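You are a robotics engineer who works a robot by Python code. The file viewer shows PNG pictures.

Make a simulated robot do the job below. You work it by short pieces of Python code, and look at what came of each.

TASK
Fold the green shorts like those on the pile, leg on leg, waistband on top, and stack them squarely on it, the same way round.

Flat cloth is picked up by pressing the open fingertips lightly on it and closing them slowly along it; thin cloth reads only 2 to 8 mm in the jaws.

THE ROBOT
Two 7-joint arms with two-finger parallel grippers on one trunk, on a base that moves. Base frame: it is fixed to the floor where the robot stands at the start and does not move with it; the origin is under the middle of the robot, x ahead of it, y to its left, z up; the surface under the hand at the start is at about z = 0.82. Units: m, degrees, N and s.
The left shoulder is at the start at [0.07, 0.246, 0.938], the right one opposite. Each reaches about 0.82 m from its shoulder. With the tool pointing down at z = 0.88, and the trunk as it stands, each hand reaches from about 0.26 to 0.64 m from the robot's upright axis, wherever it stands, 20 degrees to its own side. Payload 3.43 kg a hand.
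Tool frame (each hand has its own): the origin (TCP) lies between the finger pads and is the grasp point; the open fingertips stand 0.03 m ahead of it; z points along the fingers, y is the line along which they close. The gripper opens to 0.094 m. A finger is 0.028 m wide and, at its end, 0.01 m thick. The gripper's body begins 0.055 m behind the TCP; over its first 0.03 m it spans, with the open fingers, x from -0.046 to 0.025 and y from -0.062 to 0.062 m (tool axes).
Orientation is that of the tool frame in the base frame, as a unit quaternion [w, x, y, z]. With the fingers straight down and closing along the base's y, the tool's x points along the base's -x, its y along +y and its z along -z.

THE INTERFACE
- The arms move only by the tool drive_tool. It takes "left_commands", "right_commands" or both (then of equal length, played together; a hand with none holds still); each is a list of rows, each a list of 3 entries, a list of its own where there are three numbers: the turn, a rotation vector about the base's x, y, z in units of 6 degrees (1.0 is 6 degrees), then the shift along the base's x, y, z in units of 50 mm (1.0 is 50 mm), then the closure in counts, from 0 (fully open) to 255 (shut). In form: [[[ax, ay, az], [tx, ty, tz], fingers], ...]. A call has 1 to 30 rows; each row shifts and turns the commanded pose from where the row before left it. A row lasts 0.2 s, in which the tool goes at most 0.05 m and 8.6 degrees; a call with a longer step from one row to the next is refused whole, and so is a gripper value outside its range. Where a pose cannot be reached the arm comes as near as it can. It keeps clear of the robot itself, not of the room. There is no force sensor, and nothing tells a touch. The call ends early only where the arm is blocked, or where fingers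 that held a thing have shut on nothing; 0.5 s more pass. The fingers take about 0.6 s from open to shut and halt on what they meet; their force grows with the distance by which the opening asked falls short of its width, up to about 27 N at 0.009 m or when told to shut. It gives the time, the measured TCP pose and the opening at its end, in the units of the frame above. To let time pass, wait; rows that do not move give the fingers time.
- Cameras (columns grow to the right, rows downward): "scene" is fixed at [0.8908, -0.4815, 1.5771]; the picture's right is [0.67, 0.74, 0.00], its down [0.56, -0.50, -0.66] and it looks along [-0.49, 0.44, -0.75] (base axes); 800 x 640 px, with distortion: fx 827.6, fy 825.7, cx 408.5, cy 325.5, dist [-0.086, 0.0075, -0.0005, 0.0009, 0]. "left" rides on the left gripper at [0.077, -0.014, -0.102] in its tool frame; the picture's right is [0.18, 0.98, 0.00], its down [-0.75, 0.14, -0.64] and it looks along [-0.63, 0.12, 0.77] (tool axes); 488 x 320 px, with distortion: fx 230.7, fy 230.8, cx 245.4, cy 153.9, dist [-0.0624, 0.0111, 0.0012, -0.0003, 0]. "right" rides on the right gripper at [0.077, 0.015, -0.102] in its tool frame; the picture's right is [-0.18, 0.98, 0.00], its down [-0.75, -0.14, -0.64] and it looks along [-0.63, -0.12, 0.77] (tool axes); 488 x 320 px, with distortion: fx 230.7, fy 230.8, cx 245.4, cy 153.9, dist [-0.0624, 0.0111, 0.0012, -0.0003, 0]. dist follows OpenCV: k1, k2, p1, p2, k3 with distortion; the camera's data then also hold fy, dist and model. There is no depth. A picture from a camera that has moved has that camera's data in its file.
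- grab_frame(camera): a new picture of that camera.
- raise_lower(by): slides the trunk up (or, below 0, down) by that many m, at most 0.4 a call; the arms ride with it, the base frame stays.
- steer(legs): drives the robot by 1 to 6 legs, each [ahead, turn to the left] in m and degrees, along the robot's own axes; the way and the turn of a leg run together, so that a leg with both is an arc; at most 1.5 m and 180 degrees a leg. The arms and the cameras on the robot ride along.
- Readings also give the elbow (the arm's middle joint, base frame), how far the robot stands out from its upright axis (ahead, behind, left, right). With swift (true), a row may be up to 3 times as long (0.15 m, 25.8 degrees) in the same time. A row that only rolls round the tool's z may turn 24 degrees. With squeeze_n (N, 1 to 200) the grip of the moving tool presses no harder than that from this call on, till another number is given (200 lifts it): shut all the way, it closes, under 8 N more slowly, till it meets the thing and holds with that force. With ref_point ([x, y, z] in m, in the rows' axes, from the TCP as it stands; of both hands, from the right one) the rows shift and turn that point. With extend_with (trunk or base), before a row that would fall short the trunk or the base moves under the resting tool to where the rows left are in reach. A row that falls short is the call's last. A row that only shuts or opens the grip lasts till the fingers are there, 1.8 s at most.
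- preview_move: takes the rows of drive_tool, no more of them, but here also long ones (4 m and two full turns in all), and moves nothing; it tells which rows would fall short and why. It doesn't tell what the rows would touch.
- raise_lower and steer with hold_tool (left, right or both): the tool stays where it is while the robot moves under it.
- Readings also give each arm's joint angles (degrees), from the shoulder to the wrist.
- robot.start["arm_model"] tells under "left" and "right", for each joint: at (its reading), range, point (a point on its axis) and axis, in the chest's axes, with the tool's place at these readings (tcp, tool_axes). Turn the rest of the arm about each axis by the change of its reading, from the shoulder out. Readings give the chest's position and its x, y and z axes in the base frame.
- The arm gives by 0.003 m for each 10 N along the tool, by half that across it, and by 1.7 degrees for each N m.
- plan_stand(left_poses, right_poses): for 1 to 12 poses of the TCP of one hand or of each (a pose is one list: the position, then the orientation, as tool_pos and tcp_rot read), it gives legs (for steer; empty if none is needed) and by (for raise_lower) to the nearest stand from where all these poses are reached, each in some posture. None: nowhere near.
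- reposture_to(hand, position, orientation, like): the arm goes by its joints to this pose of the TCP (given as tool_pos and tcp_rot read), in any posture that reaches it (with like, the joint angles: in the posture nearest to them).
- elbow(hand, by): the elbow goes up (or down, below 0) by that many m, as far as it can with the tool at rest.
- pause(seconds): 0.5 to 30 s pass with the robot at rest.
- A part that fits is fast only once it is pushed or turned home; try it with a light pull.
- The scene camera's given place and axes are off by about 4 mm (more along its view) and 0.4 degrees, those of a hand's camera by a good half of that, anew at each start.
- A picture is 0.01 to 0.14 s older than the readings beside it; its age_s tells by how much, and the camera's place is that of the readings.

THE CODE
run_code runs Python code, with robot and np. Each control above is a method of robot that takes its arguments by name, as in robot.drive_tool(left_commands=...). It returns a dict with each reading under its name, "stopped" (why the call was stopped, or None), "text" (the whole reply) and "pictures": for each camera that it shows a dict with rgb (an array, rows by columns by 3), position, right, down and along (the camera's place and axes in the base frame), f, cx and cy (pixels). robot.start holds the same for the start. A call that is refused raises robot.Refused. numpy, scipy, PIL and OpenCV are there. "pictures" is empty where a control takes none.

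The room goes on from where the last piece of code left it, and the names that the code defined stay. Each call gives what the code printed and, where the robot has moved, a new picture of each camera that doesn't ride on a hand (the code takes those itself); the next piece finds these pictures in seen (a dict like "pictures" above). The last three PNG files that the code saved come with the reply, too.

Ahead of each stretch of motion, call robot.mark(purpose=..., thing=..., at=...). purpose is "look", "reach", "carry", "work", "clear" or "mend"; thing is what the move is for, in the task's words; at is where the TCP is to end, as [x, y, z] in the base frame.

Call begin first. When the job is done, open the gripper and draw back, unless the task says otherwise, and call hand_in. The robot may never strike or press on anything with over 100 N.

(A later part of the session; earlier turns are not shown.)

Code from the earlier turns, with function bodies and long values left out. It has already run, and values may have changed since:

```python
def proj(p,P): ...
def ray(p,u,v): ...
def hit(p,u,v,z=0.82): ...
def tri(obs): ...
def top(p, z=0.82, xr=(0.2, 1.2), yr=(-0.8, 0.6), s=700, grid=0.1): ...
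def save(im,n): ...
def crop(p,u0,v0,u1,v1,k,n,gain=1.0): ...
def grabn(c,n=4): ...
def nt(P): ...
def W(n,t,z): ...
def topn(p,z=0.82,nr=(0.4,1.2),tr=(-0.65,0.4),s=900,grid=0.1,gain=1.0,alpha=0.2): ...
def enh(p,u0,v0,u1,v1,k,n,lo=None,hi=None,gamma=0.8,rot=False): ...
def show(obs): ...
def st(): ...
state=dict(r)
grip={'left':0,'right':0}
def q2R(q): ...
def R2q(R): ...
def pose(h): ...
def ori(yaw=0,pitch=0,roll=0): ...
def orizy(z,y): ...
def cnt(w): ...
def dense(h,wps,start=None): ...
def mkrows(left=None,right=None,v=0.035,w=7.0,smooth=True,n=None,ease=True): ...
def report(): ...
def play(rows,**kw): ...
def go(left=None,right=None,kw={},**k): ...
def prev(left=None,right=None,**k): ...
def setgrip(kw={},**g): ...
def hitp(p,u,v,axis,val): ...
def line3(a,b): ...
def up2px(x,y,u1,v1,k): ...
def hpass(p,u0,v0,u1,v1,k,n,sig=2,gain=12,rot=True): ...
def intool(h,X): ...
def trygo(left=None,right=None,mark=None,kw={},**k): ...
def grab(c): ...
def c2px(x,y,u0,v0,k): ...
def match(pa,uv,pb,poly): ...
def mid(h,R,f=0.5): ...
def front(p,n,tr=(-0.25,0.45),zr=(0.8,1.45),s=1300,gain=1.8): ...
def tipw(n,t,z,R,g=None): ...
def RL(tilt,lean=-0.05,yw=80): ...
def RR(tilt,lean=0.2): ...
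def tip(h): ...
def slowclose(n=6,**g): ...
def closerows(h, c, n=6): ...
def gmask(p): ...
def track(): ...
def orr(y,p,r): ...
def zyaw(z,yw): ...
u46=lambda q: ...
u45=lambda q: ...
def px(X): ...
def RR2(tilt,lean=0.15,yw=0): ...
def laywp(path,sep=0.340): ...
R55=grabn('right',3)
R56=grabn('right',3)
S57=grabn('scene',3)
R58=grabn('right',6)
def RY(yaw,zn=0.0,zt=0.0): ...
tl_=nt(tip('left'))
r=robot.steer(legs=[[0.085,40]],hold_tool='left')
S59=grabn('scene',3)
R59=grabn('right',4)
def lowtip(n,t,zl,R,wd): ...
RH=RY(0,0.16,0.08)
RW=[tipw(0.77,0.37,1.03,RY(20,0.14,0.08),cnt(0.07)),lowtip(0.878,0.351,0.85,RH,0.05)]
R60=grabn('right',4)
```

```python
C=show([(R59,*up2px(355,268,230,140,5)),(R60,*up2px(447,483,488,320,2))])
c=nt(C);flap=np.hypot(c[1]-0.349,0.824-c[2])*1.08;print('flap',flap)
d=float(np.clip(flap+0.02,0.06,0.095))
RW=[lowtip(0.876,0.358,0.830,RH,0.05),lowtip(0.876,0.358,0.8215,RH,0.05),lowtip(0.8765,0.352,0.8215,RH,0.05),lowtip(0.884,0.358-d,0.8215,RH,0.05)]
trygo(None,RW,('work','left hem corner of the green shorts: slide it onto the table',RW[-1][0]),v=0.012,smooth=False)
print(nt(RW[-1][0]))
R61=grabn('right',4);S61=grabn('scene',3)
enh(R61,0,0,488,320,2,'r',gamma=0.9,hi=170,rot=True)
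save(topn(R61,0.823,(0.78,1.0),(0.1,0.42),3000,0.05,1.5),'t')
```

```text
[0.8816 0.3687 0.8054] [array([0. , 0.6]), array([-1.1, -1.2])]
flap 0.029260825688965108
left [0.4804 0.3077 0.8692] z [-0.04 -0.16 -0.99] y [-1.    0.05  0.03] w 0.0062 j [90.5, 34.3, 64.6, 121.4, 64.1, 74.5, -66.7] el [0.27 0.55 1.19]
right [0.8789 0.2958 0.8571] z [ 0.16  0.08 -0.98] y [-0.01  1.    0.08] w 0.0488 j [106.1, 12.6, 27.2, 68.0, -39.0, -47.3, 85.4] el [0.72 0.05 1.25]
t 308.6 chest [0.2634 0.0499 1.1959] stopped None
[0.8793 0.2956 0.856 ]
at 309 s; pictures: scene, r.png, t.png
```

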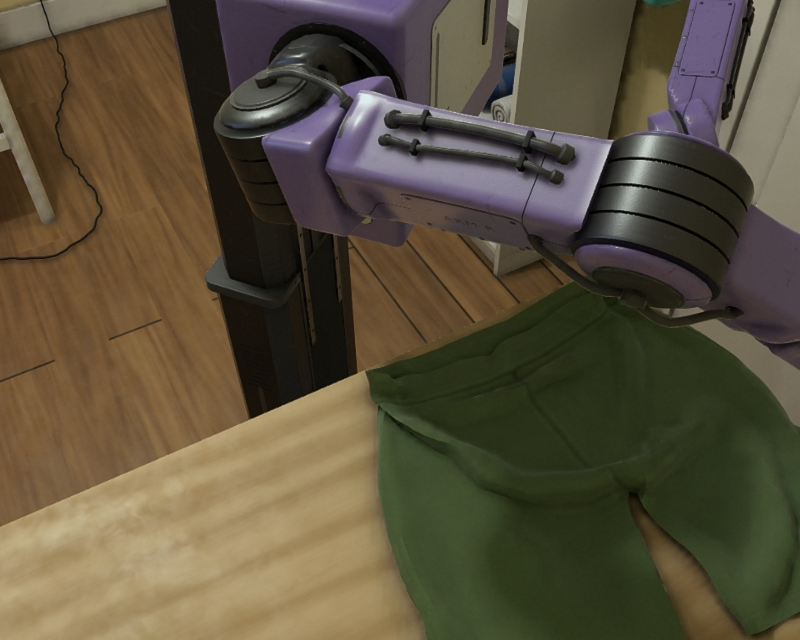

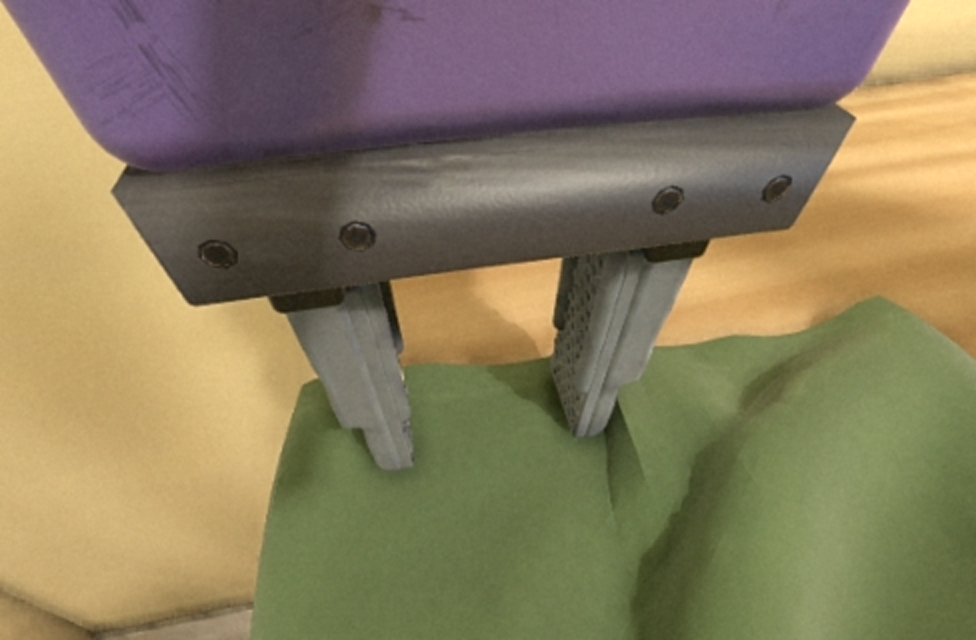

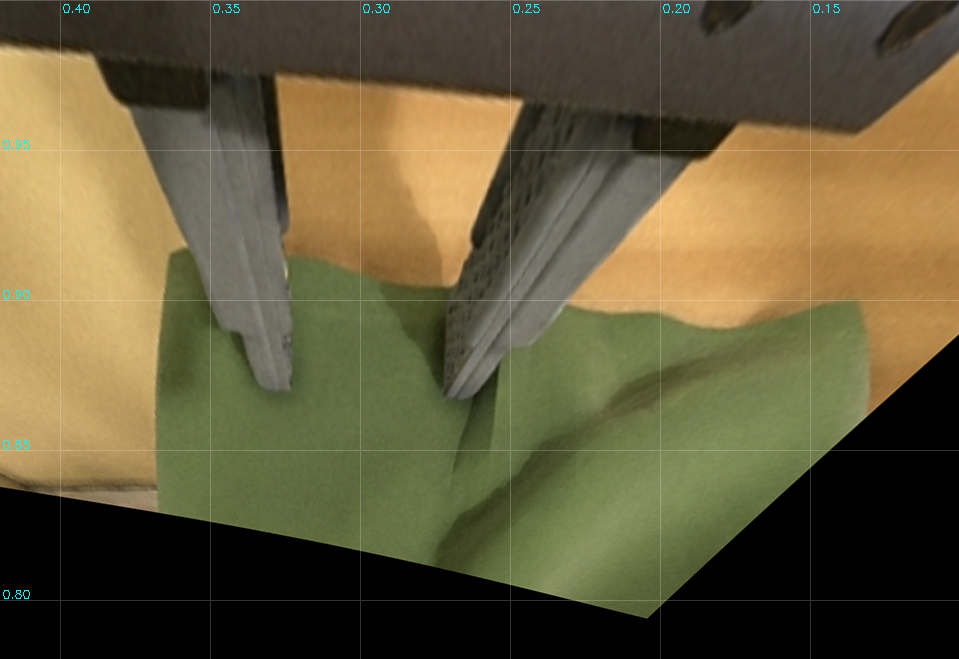

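```python
RH2=RY(0,0.10,0.0)
RW=[lowtip(0.887,0.258,0.8215,RH,0.05),lowtip(0.887,0.258,0.832,RH,0.05),lowtip(0.888,0.275,0.842,mid('right',RH2),0.047),lowtip(0.89,0.315,0.84,RH2,0.044)]
trygo(None,RW,('reach','left hem corner of the green shorts',RW[-1][0]),v=0.014,smooth=False)
R62=grabn('right',4)
enh(R62,0,0,488,320,2,'r',gamma=0.9,hi=170,rot=True)
save(topn(R62,0.824,(0.78,1.0),(0.1,0.42),3000,0.05,1.5),'t')
```

```text
left [0.4806 0.3077 0.8691] z [-0.04 -0.16 -0.99] y [-1.    0.05  0.03] w 0.0062 j [90.4, 34.2, 64.6, 121.3, 64.0, 74.4, -66.7] el [0.27 0.55 1.19]
right [0.8873 0.3151 0.8702] z [ 0.1  0.  -1. ] y [-0.01  1.    0.  ] w 0.0428 j [100.5, 9.2, 31.9, 53.3, -29.5, -63.3, 82.6] el [0.72 0.07 1.23]
t 311.7 chest [0.2637 0.0498 1.1966] stopped None
at 312 s; pictures: scene, r.png, t.png
```

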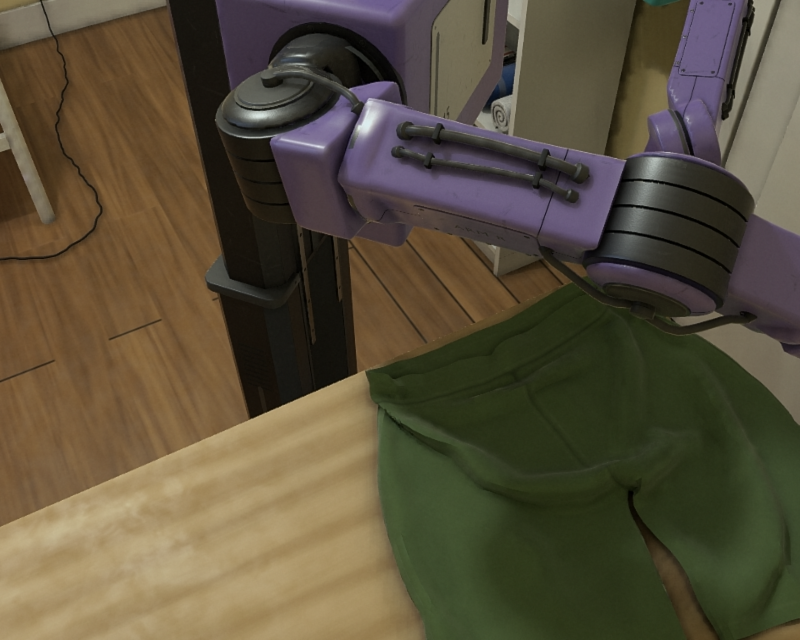

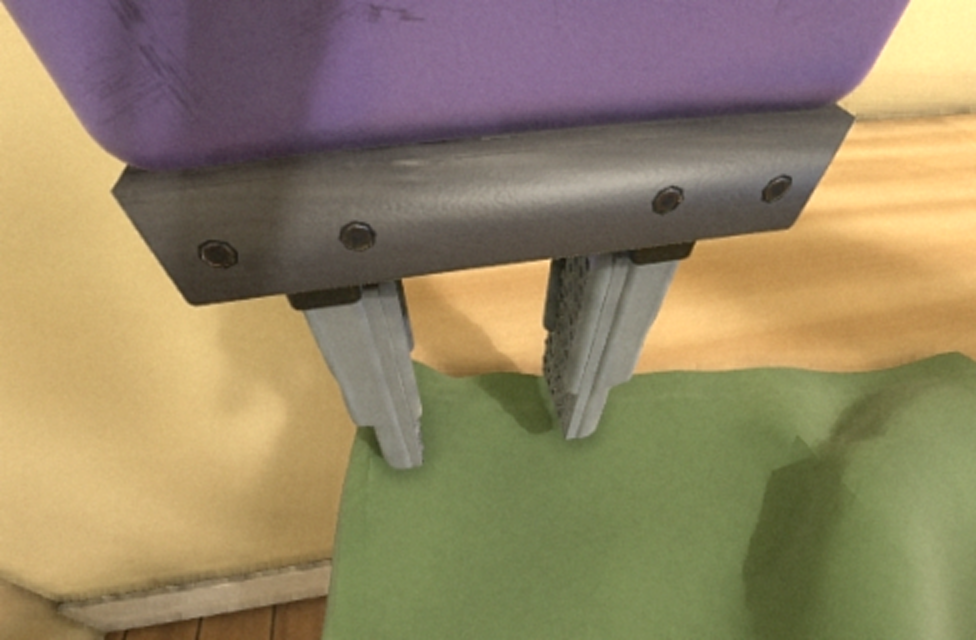

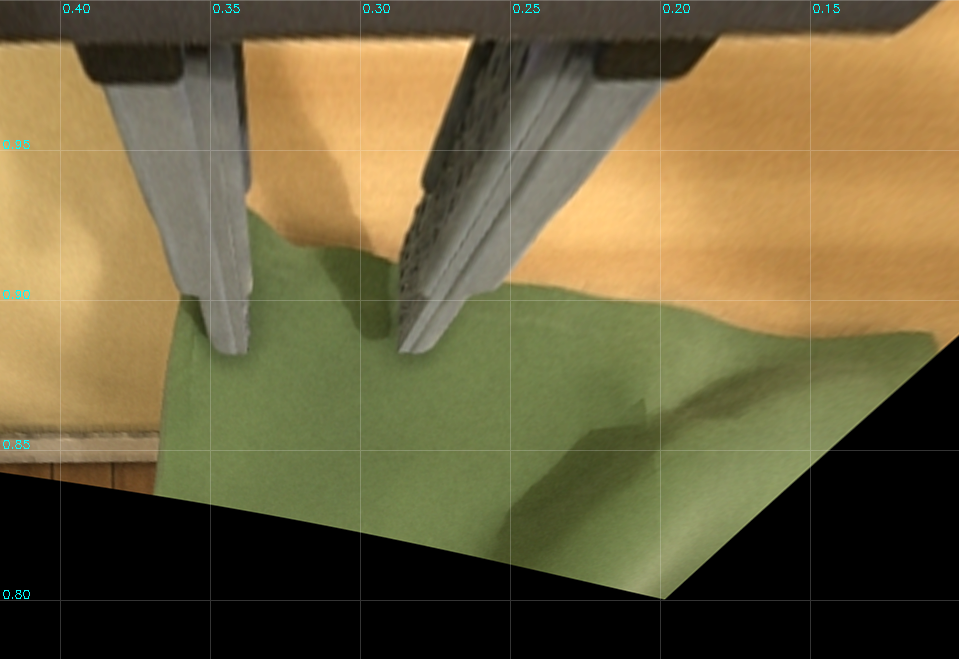

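```python
RH2=RY(0,0.09,0.025)
RW=[lowtip(0.893,0.345,0.84,RH2,0.047),lowtip(0.894,0.352,0.832,RH2,0.047),lowtip(0.894,0.352,0.8215,RH2,0.047),lowtip(0.894,0.348,0.8215,RH2,0.047),lowtip(0.895,0.327,0.8215,RH2,0.047)]
trygo(None,RW,('reach','left hem corner of the green shorts',RW[-1][0]),v=0.011,smooth=False)
print(nt(RW[-1][0]))
R63=grabn('right',4)
enh(R63,130,20,380,200,4,'r',gamma=1.0,hi=170,rot=True)
save(topn(R63,0.824,(0.78,1.0),(0.1,0.42),3000,0.05,1.5),'t')
```

```text
left [0.4804 0.3076 0.8691] z [-0.04 -0.16 -0.99] y [-1.    0.05  0.03] w 0.0062 j [90.4, 34.2, 64.6, 121.3, 64.0, 74.4, -66.7] el [0.27 0.55 1.19]
right [0.8927 0.3268 0.8543] z [ 0.09  0.02 -1.  ] y [-0.    1.    0.02] w 0.0456 j [95.6, 7.0, 32.5, 45.4, -27.2, -64.0, 79.7] el [0.71 0.08 1.2 ]
t 313.8 chest [0.2634 0.0498 1.1966] stopped None
[0.8923 0.3263 0.8535]
at 314 s; pictures: scene, r.png, t.png
```

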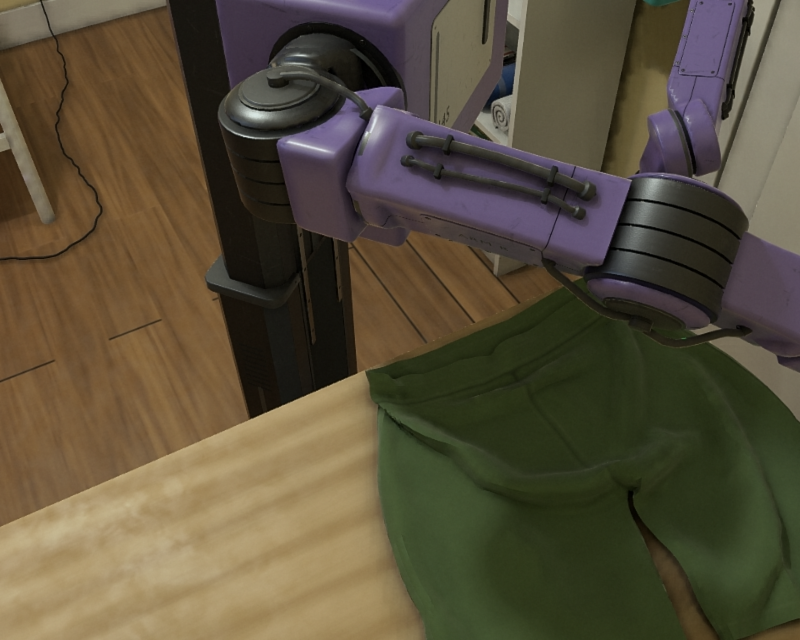

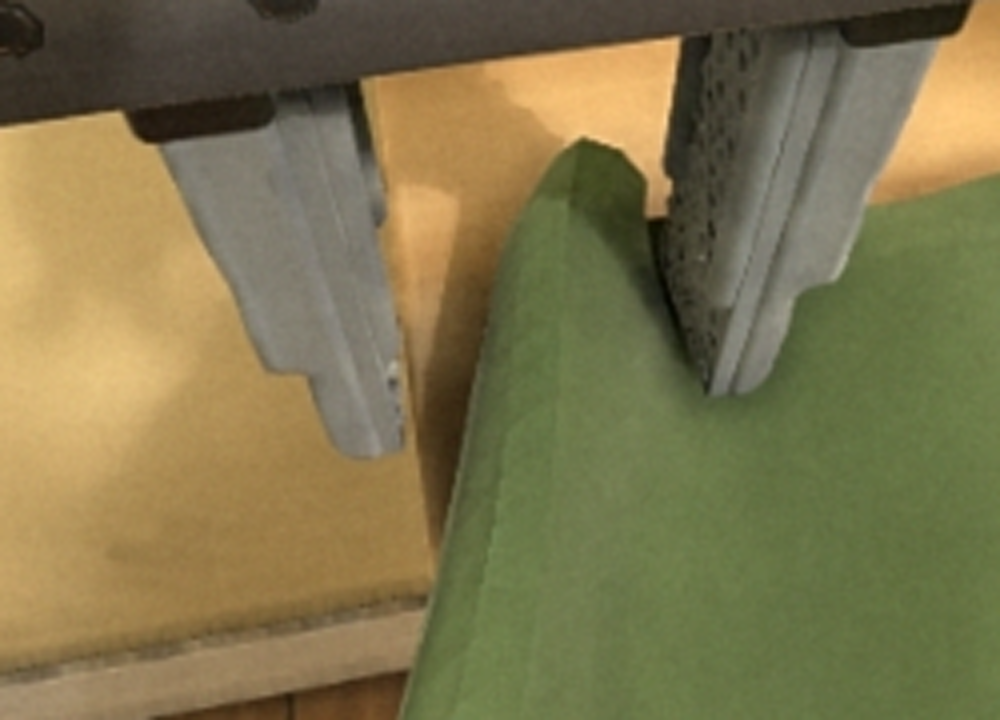

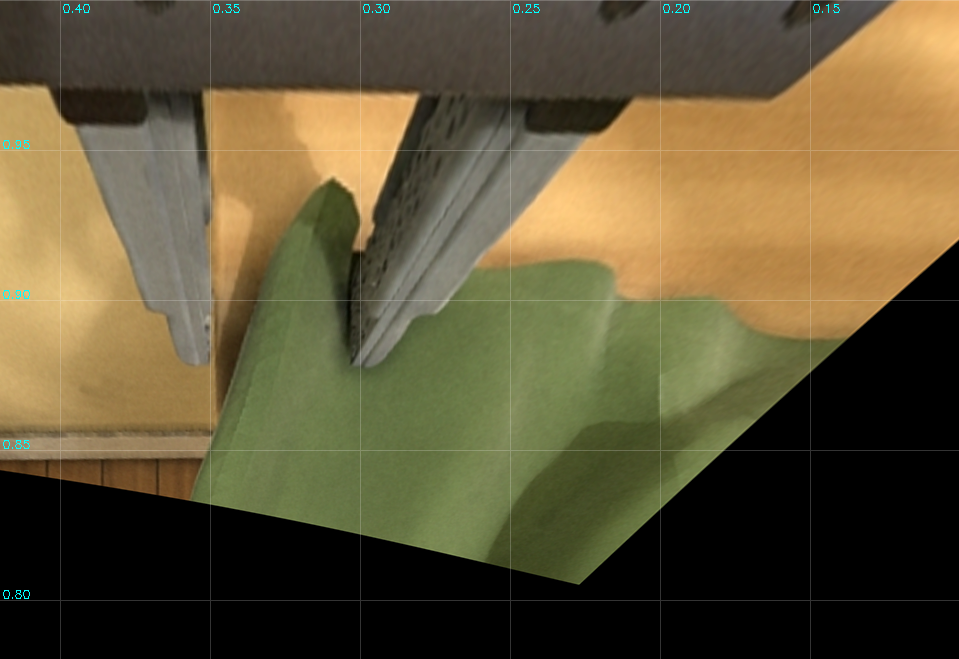

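```python
def pinch(h,shift,n=5,lift=0.0):
    gs=np.linspace(grip[h],255,n+1)[1:];d=np.array(shift)/n/0.05
    return [[[0,0,0],list(d),float(round(x))] for x in gs]+[[[0,0,0],[0,0,0.001],255.0]]
robot.mark(purpose='reach',thing='left hem corner of the green shorts',at=[float(x) for x in pose('right')[0]+W(0,-0.018,0)])
play({'right':pinch('right',W(0,-0.018,0.0))})
R64=grabn('right',4)
enh(R64,130,20,380,200,4,'r',gamma=1.0,hi=170,rot=True);print(nt(tip('right')),nt(tip('left')))
```

```text
left [0.48   0.3075 0.8693] z [-0.03 -0.16 -0.99] y [-1.    0.05  0.03] w 0.0062 j [90.5, 34.2, 64.6, 121.3, 64.0, 74.4, -66.7] el [0.27 0.55 1.19]
right [0.8923 0.3091 0.8558] z [ 0.09  0.02 -1.  ] y [-0.    1.    0.02] w 0.0037 j [98.5, 10.7, 32.8, 52.6, -31.0, -61.1, 80.9] el [0.72 0.06 1.21]
t 315.3 chest [0.2627 0.0496 1.1963] stopped None
[0.895  0.3099 0.8259] [0.4789 0.3028 0.8397]
at 315 s; pictures: scene, r.png
```

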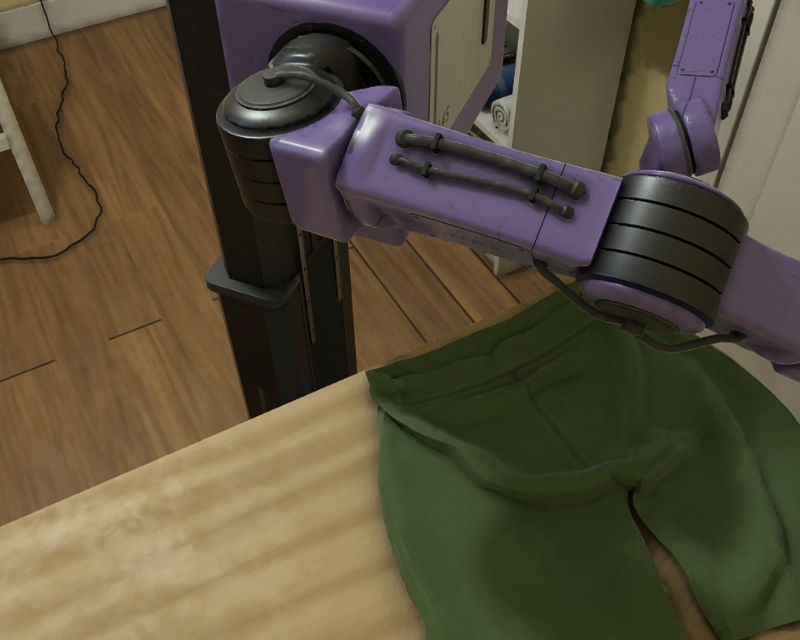

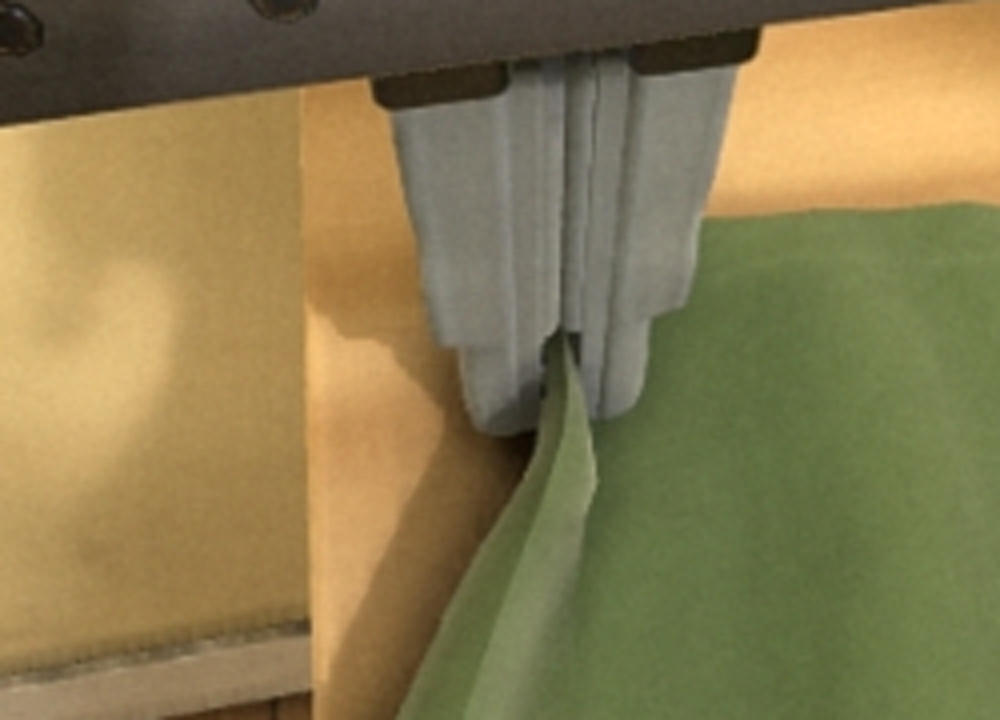

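```python
S64=grabn('scene',8)
a=enh(S64,340,360,500,640,3.6,None,gamma=1.0)
b=enh(S57,340,360,500,640,3.6,None,gamma=1.0)
save(np.hstack([a,b]),'s')
save(np.vstack([enh(R56,0,80,230,290,4.4,None,gamma=1.0,hi=150)]),'r')
save(np.vstack([enh(R55,0,20,260,130,4.4,None,gamma=1.0,hi=150),enh(R58,110,0,370,130,4.4,None,gamma=1.0,hi=130)]),'r2')
```

```text
at 315 s; pictures: s.png, r.png, r2.png
```

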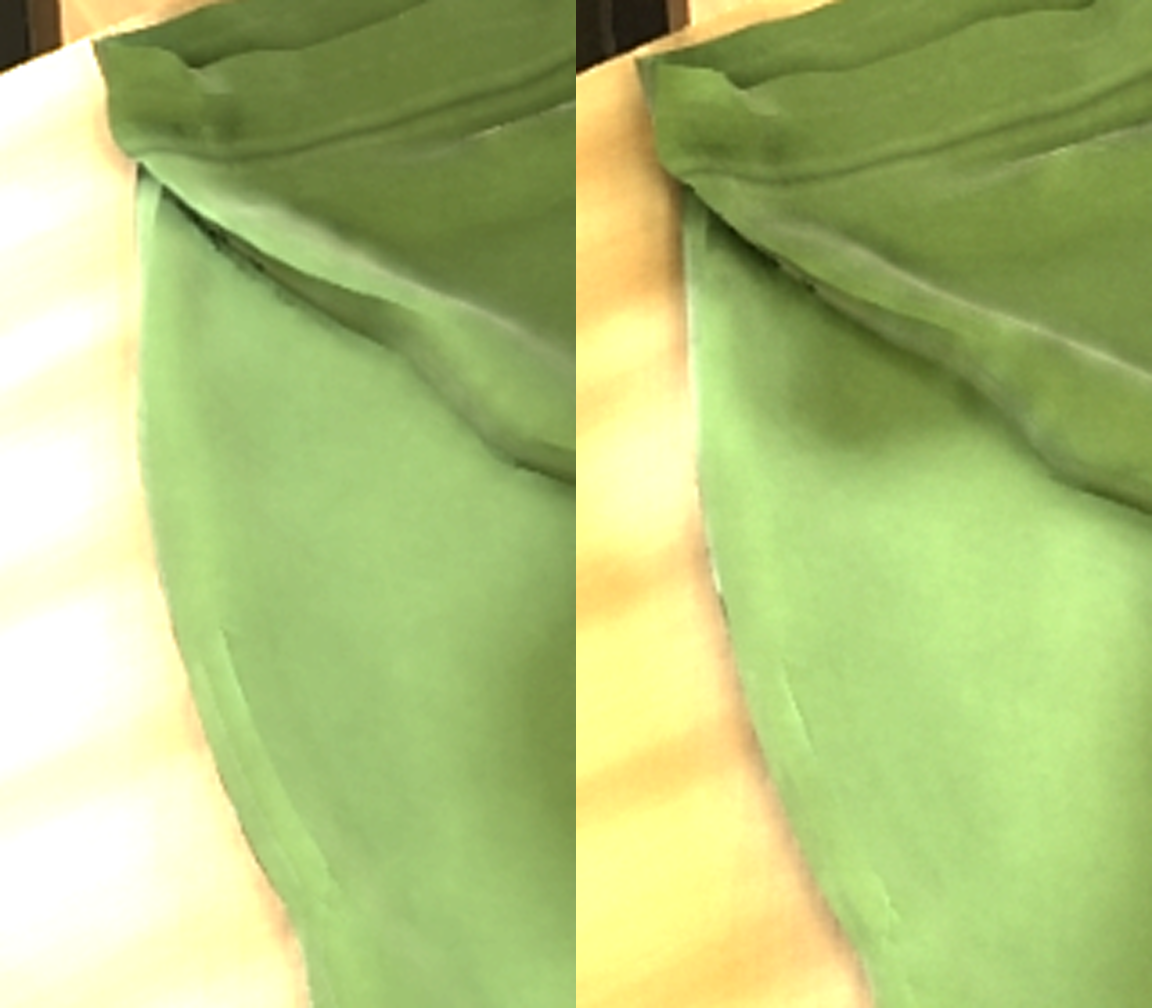

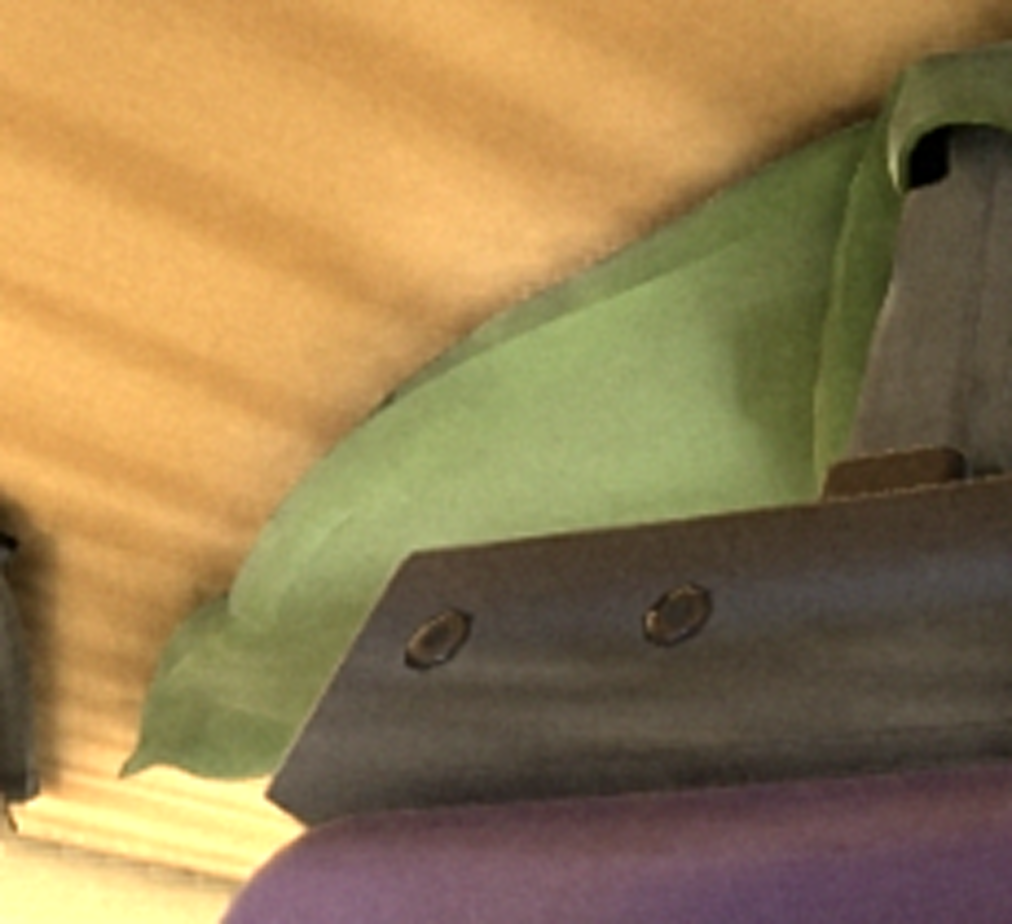

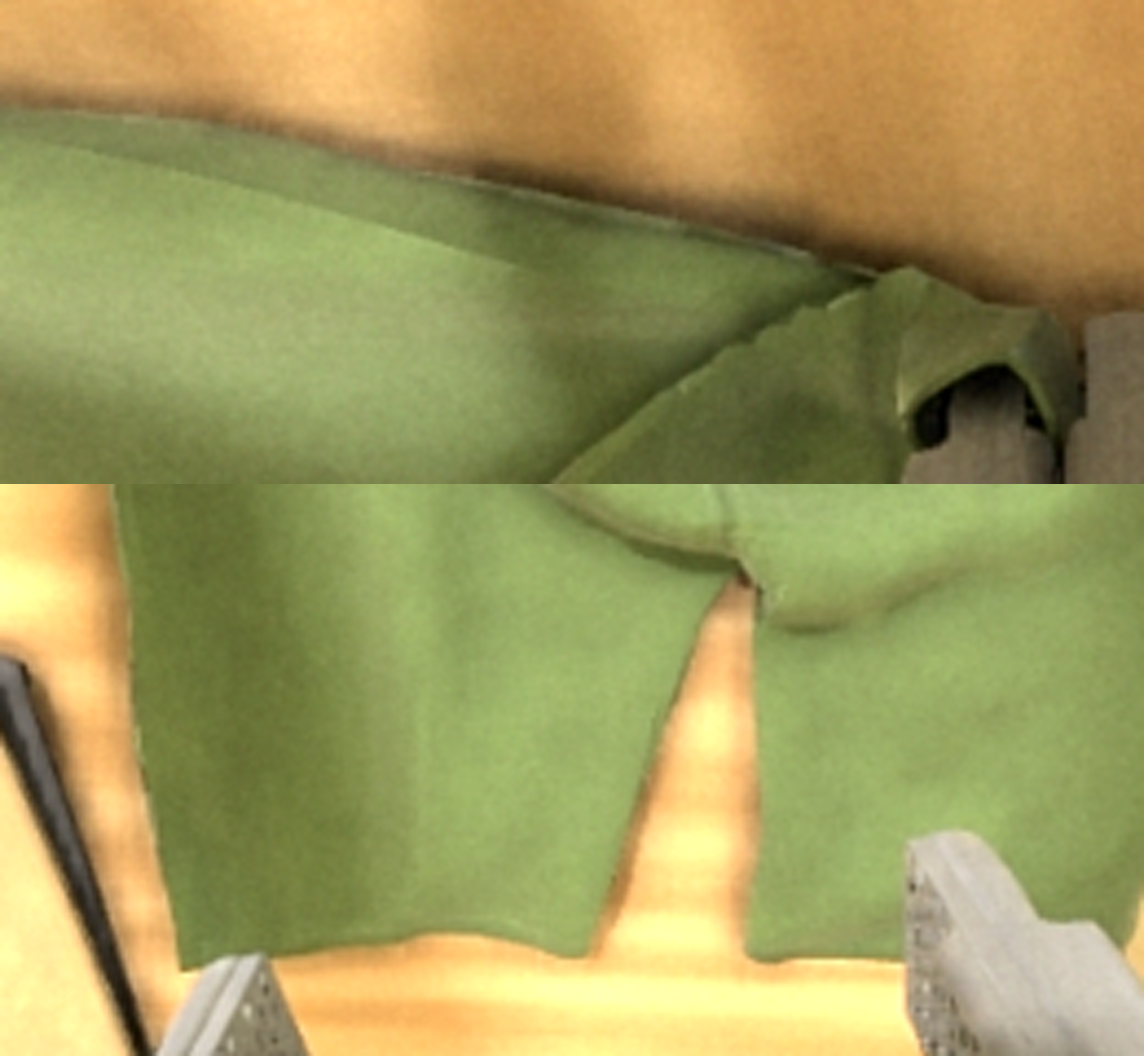

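```python
LW=[tipw(0.478,0.287,0.893,RY(68,0.02,-0.15),255),tipw(0.478,0.252,0.938,RY(42,0.1,-0.1),255),tipw(0.478,0.205,0.968,RY(12,0.17,-0.05),255)]
RW=[tipw(0.895,0.313,0.905,RY(0,0.09,0.0),255),tipw(0.895,0.29,0.99,RY(3,0.08,0.0),255),tipw(0.895,0.24,1.052,RY(10,0.06,0.03),255)]
ok=trygo(LW,RW,('work','green shorts: fold leg on leg',RW[-1][0]),v=0.028,w=8)
S65=grabn('scene',2);R65=grabn('right',3);L65=grabn('left',3)
save(np.hstack([enh(R65,0,0,488,320,1.3,None,gamma=0.9,hi=170,rot=True),enh(L65,0,0,488,320,1.3,None,gamma=0.9,hi=170,rot=True)]),'h')
```

```text
left [0.4743 0.2069 0.9976] z [ 0.17 -0.05 -0.98] y [-0.2   0.98 -0.08] w 0.0062 j [112.1, 19.7, 74.1, 136.3, 68.6, 76.0, -113.7] el [0.32 0.51 1.3 ]
right [0.8932 0.2385 1.0798] z [ 0.05  0.03 -1.  ] y [-0.17  0.98  0.02] w 0.0037 j [130.4, 27.5, 34.9, 76.1, -24.1, -82.5, 77.7] el [ 0.72 -0.05  1.35]
t 318.4 chest [0.2638 0.05   1.1976] stopped None
at 319 s; pictures: scene, h.png
```

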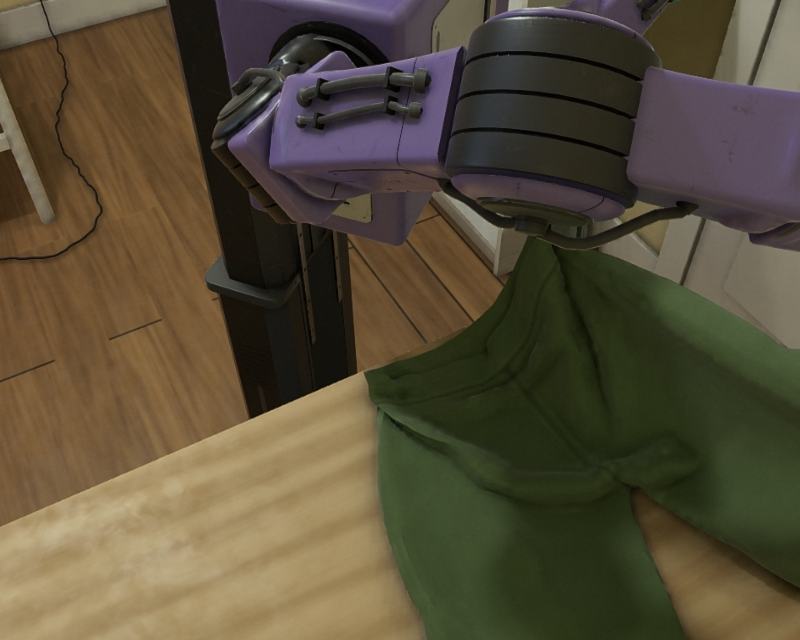

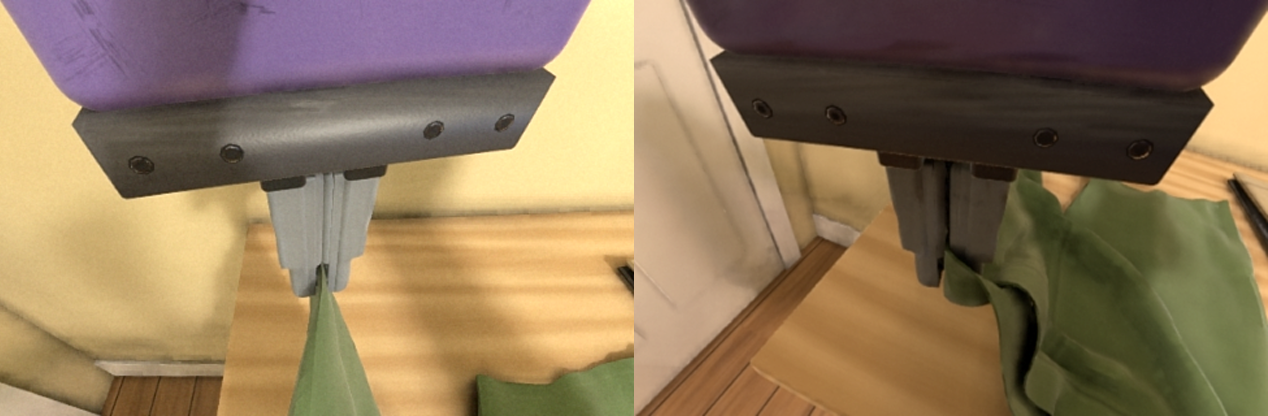

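```python
robot.mark(purpose='work',thing='green shorts: fold leg on leg',at=[float(x) for x in W(0.885,-0.01,1.08)])
r=robot.steer(legs=[[-0.0425,-20]]);state.update(r);print(r['text'][-120:]);report()
S66=grabn('scene',2);R66=grabn('right',5);L66=grabn('left',4)
enh(R66,0,0,488,200,2.4,'r',gamma=0.9,hi=170,rot=True);enh(L66,0,0,488,260,2.4,'l',gamma=0.9,hi=150,rot=True)
save(np.vstack([topn(R66,0.824,(0.8,1.0),(-0.25,0.2),2400,0.05,1.5),topn(R65,0.824,(0.8,1.0),(-0.25,0.2),2400,0.05,1.5)]),'t')
```

```text
ion: [0.2276, -0.0228, 1.1976]
chest axes: [[0.9937, 0.1123, -0.0009], [-0.1123, 0.9937, -0.001], [0.0008, 0.0011, 1.0]]
left [0.478  0.105  0.9973] z [ 0.14 -0.1  -0.98] y [ 0.15  0.99 -0.08] w 0.0062 j [112.1, 19.8, 74.1, 136.4, 68.5, 75.9, -113.6] el [0.43 0.44 1.3 ]
right [ 0.8829 -0.0092  1.0793] z [ 0.06  0.01 -1.  ] y [0.17 0.98 0.02] w 0.0037 j [130.5, 27.5, 34.8, 76.2, -24.1, -82.4, 77.5] el [ 0.62 -0.22  1.35]
t 320.2 chest [0.2268 0.0298 1.1976] stopped None
at 321 s; pictures: scene, r.png, l.png, t.png
```

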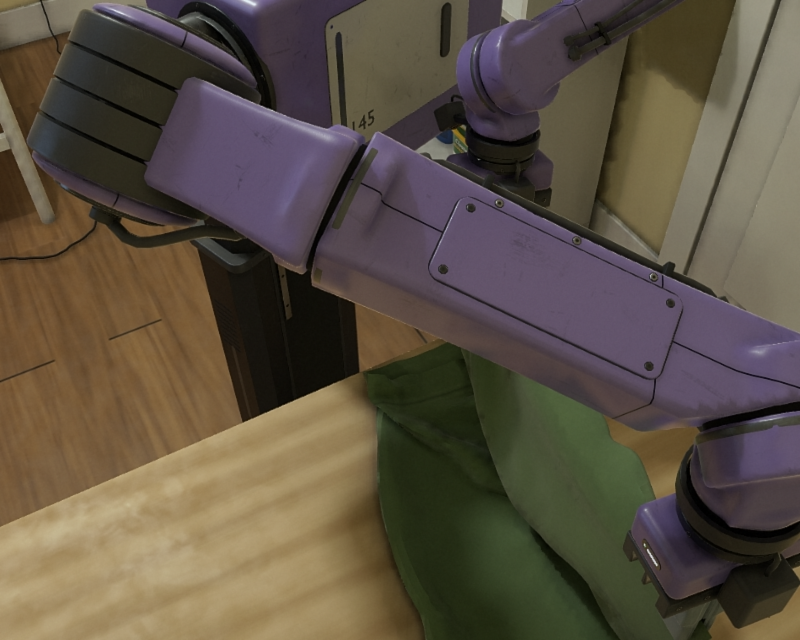

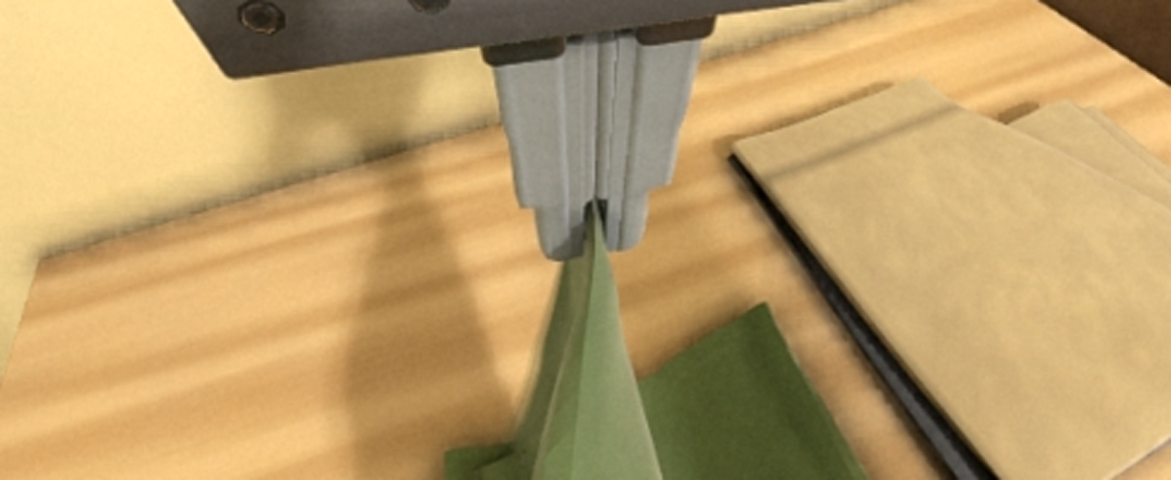

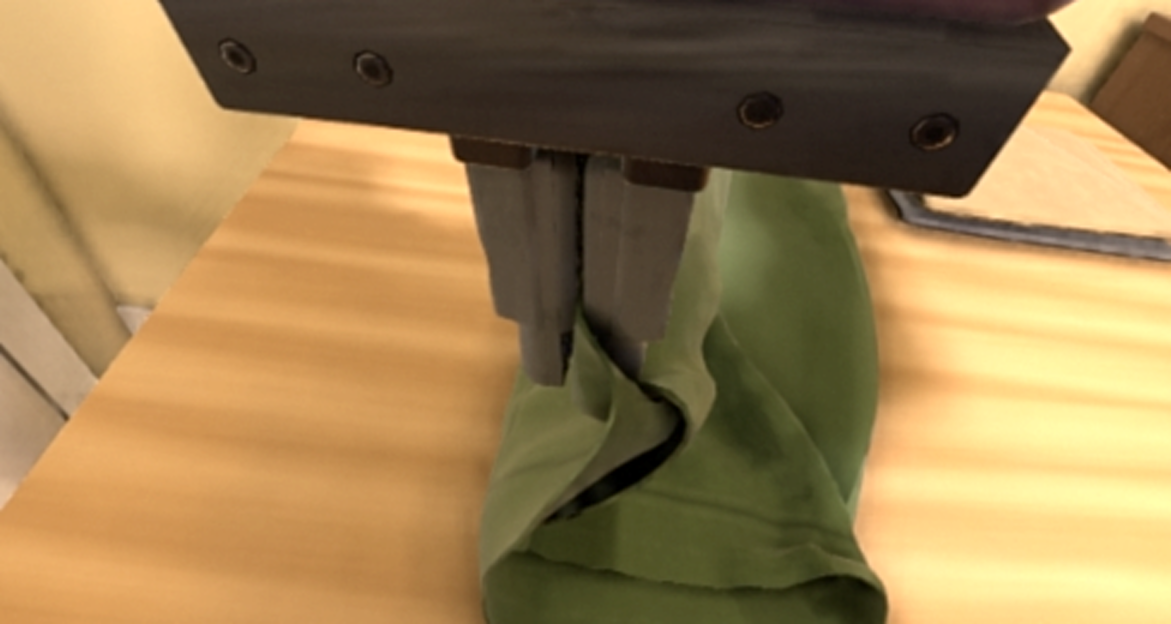

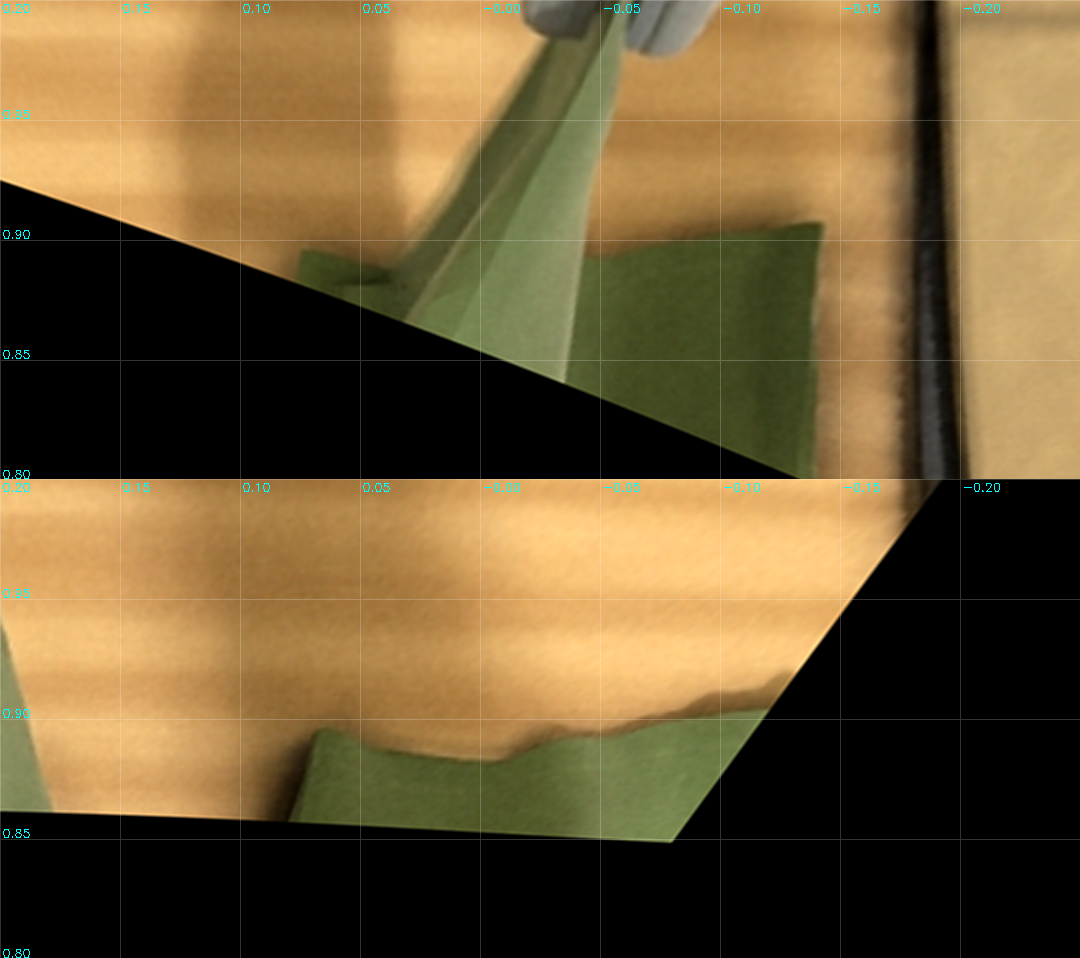

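```python
enh(R66,100,0,330,110,5,'r',gamma=0.9,hi=110,rot=True)
enh(R65,0,0,170,80,7,'r2',gamma=0.9,hi=150,rot=True)
enh(L65,0,100,200,230,6,'l',gamma=0.9,hi=130,rot=True)
for p in (R65,R66,L65): print(nt(p['position']))
```

```text
[0.8099 0.2362 1.1774]
[0.8035 0.0165 1.1768]
[0.3853 0.1819 1.0867]
at 321 s; pictures: r.png, r2.png, l.png
```

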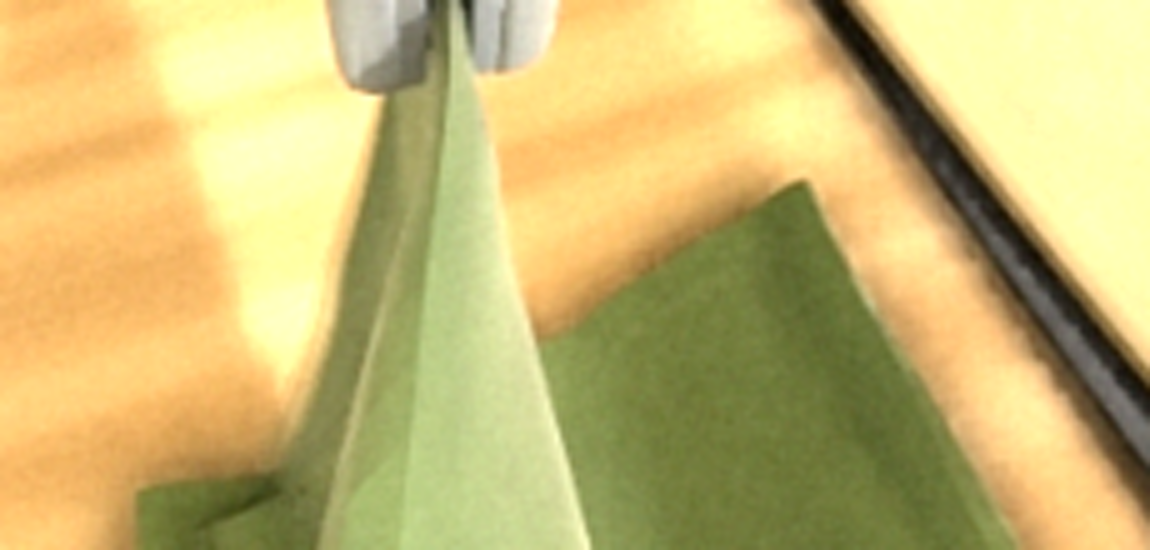

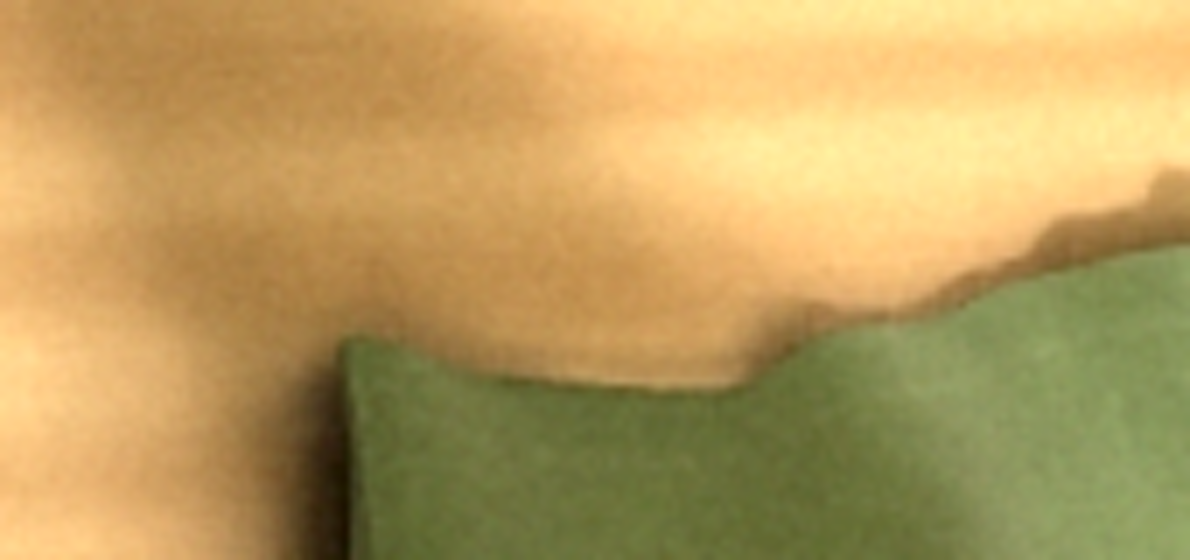

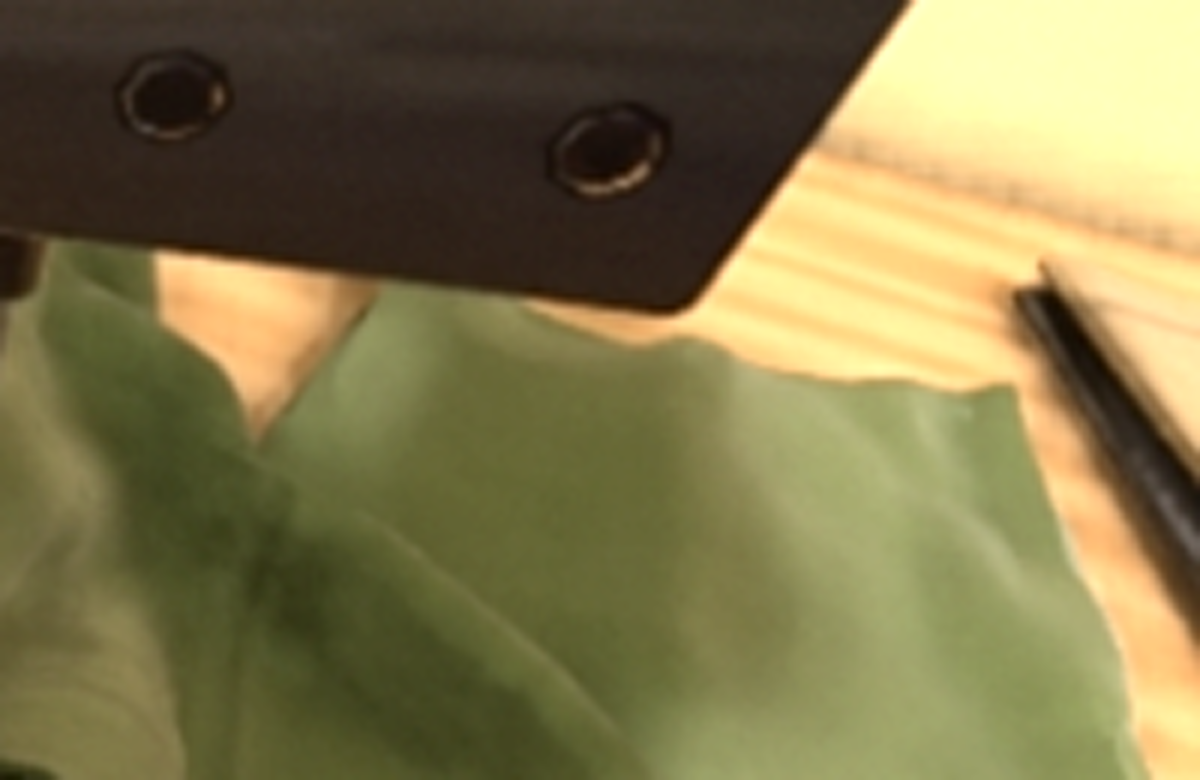

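```python
show([(R65,*up2px(345,338,170,80,7)),(R66,*up2px(137,492,330,110,5))])
show([(L65,*up2px(1015,385,200,230,6)),(R66,*up2px(805,181,330,110,5))])
show([(L65,*up2px(690,338,200,230,6)),(R65,*up2px(820,330,170,80,7))])
show([(L65,*up2px(630,347,200,230,6)),(R65,*up2px(730,388,170,80,7))])
print(nt(hit(R66,*up2px(200,527,330,110,5),0.835)))
S67=grabn('scene',3);enh(S67,340,320,760,640,2.6,'s',gamma=0.8);
```

```text
[0.8932 0.0725 0.8346] [array([-0. , -0.1]), array([0. , 0.1])]
[ 0.9002 -0.1335  0.8449] [array([0.4, 0.1]), array([-0.5,  0. ])]
[ 0.8908 -0.0273  0.8299] [array([ 0.2, -0. ]), array([-0.4,  0.1])]
[ 0.8827 -0.008   0.8235] [array([ 0.3, -0. ]), array([-0.5,  0.1])]
[0.8792 0.0587 0.835 ]
at 321 s; pictures: s.png
```

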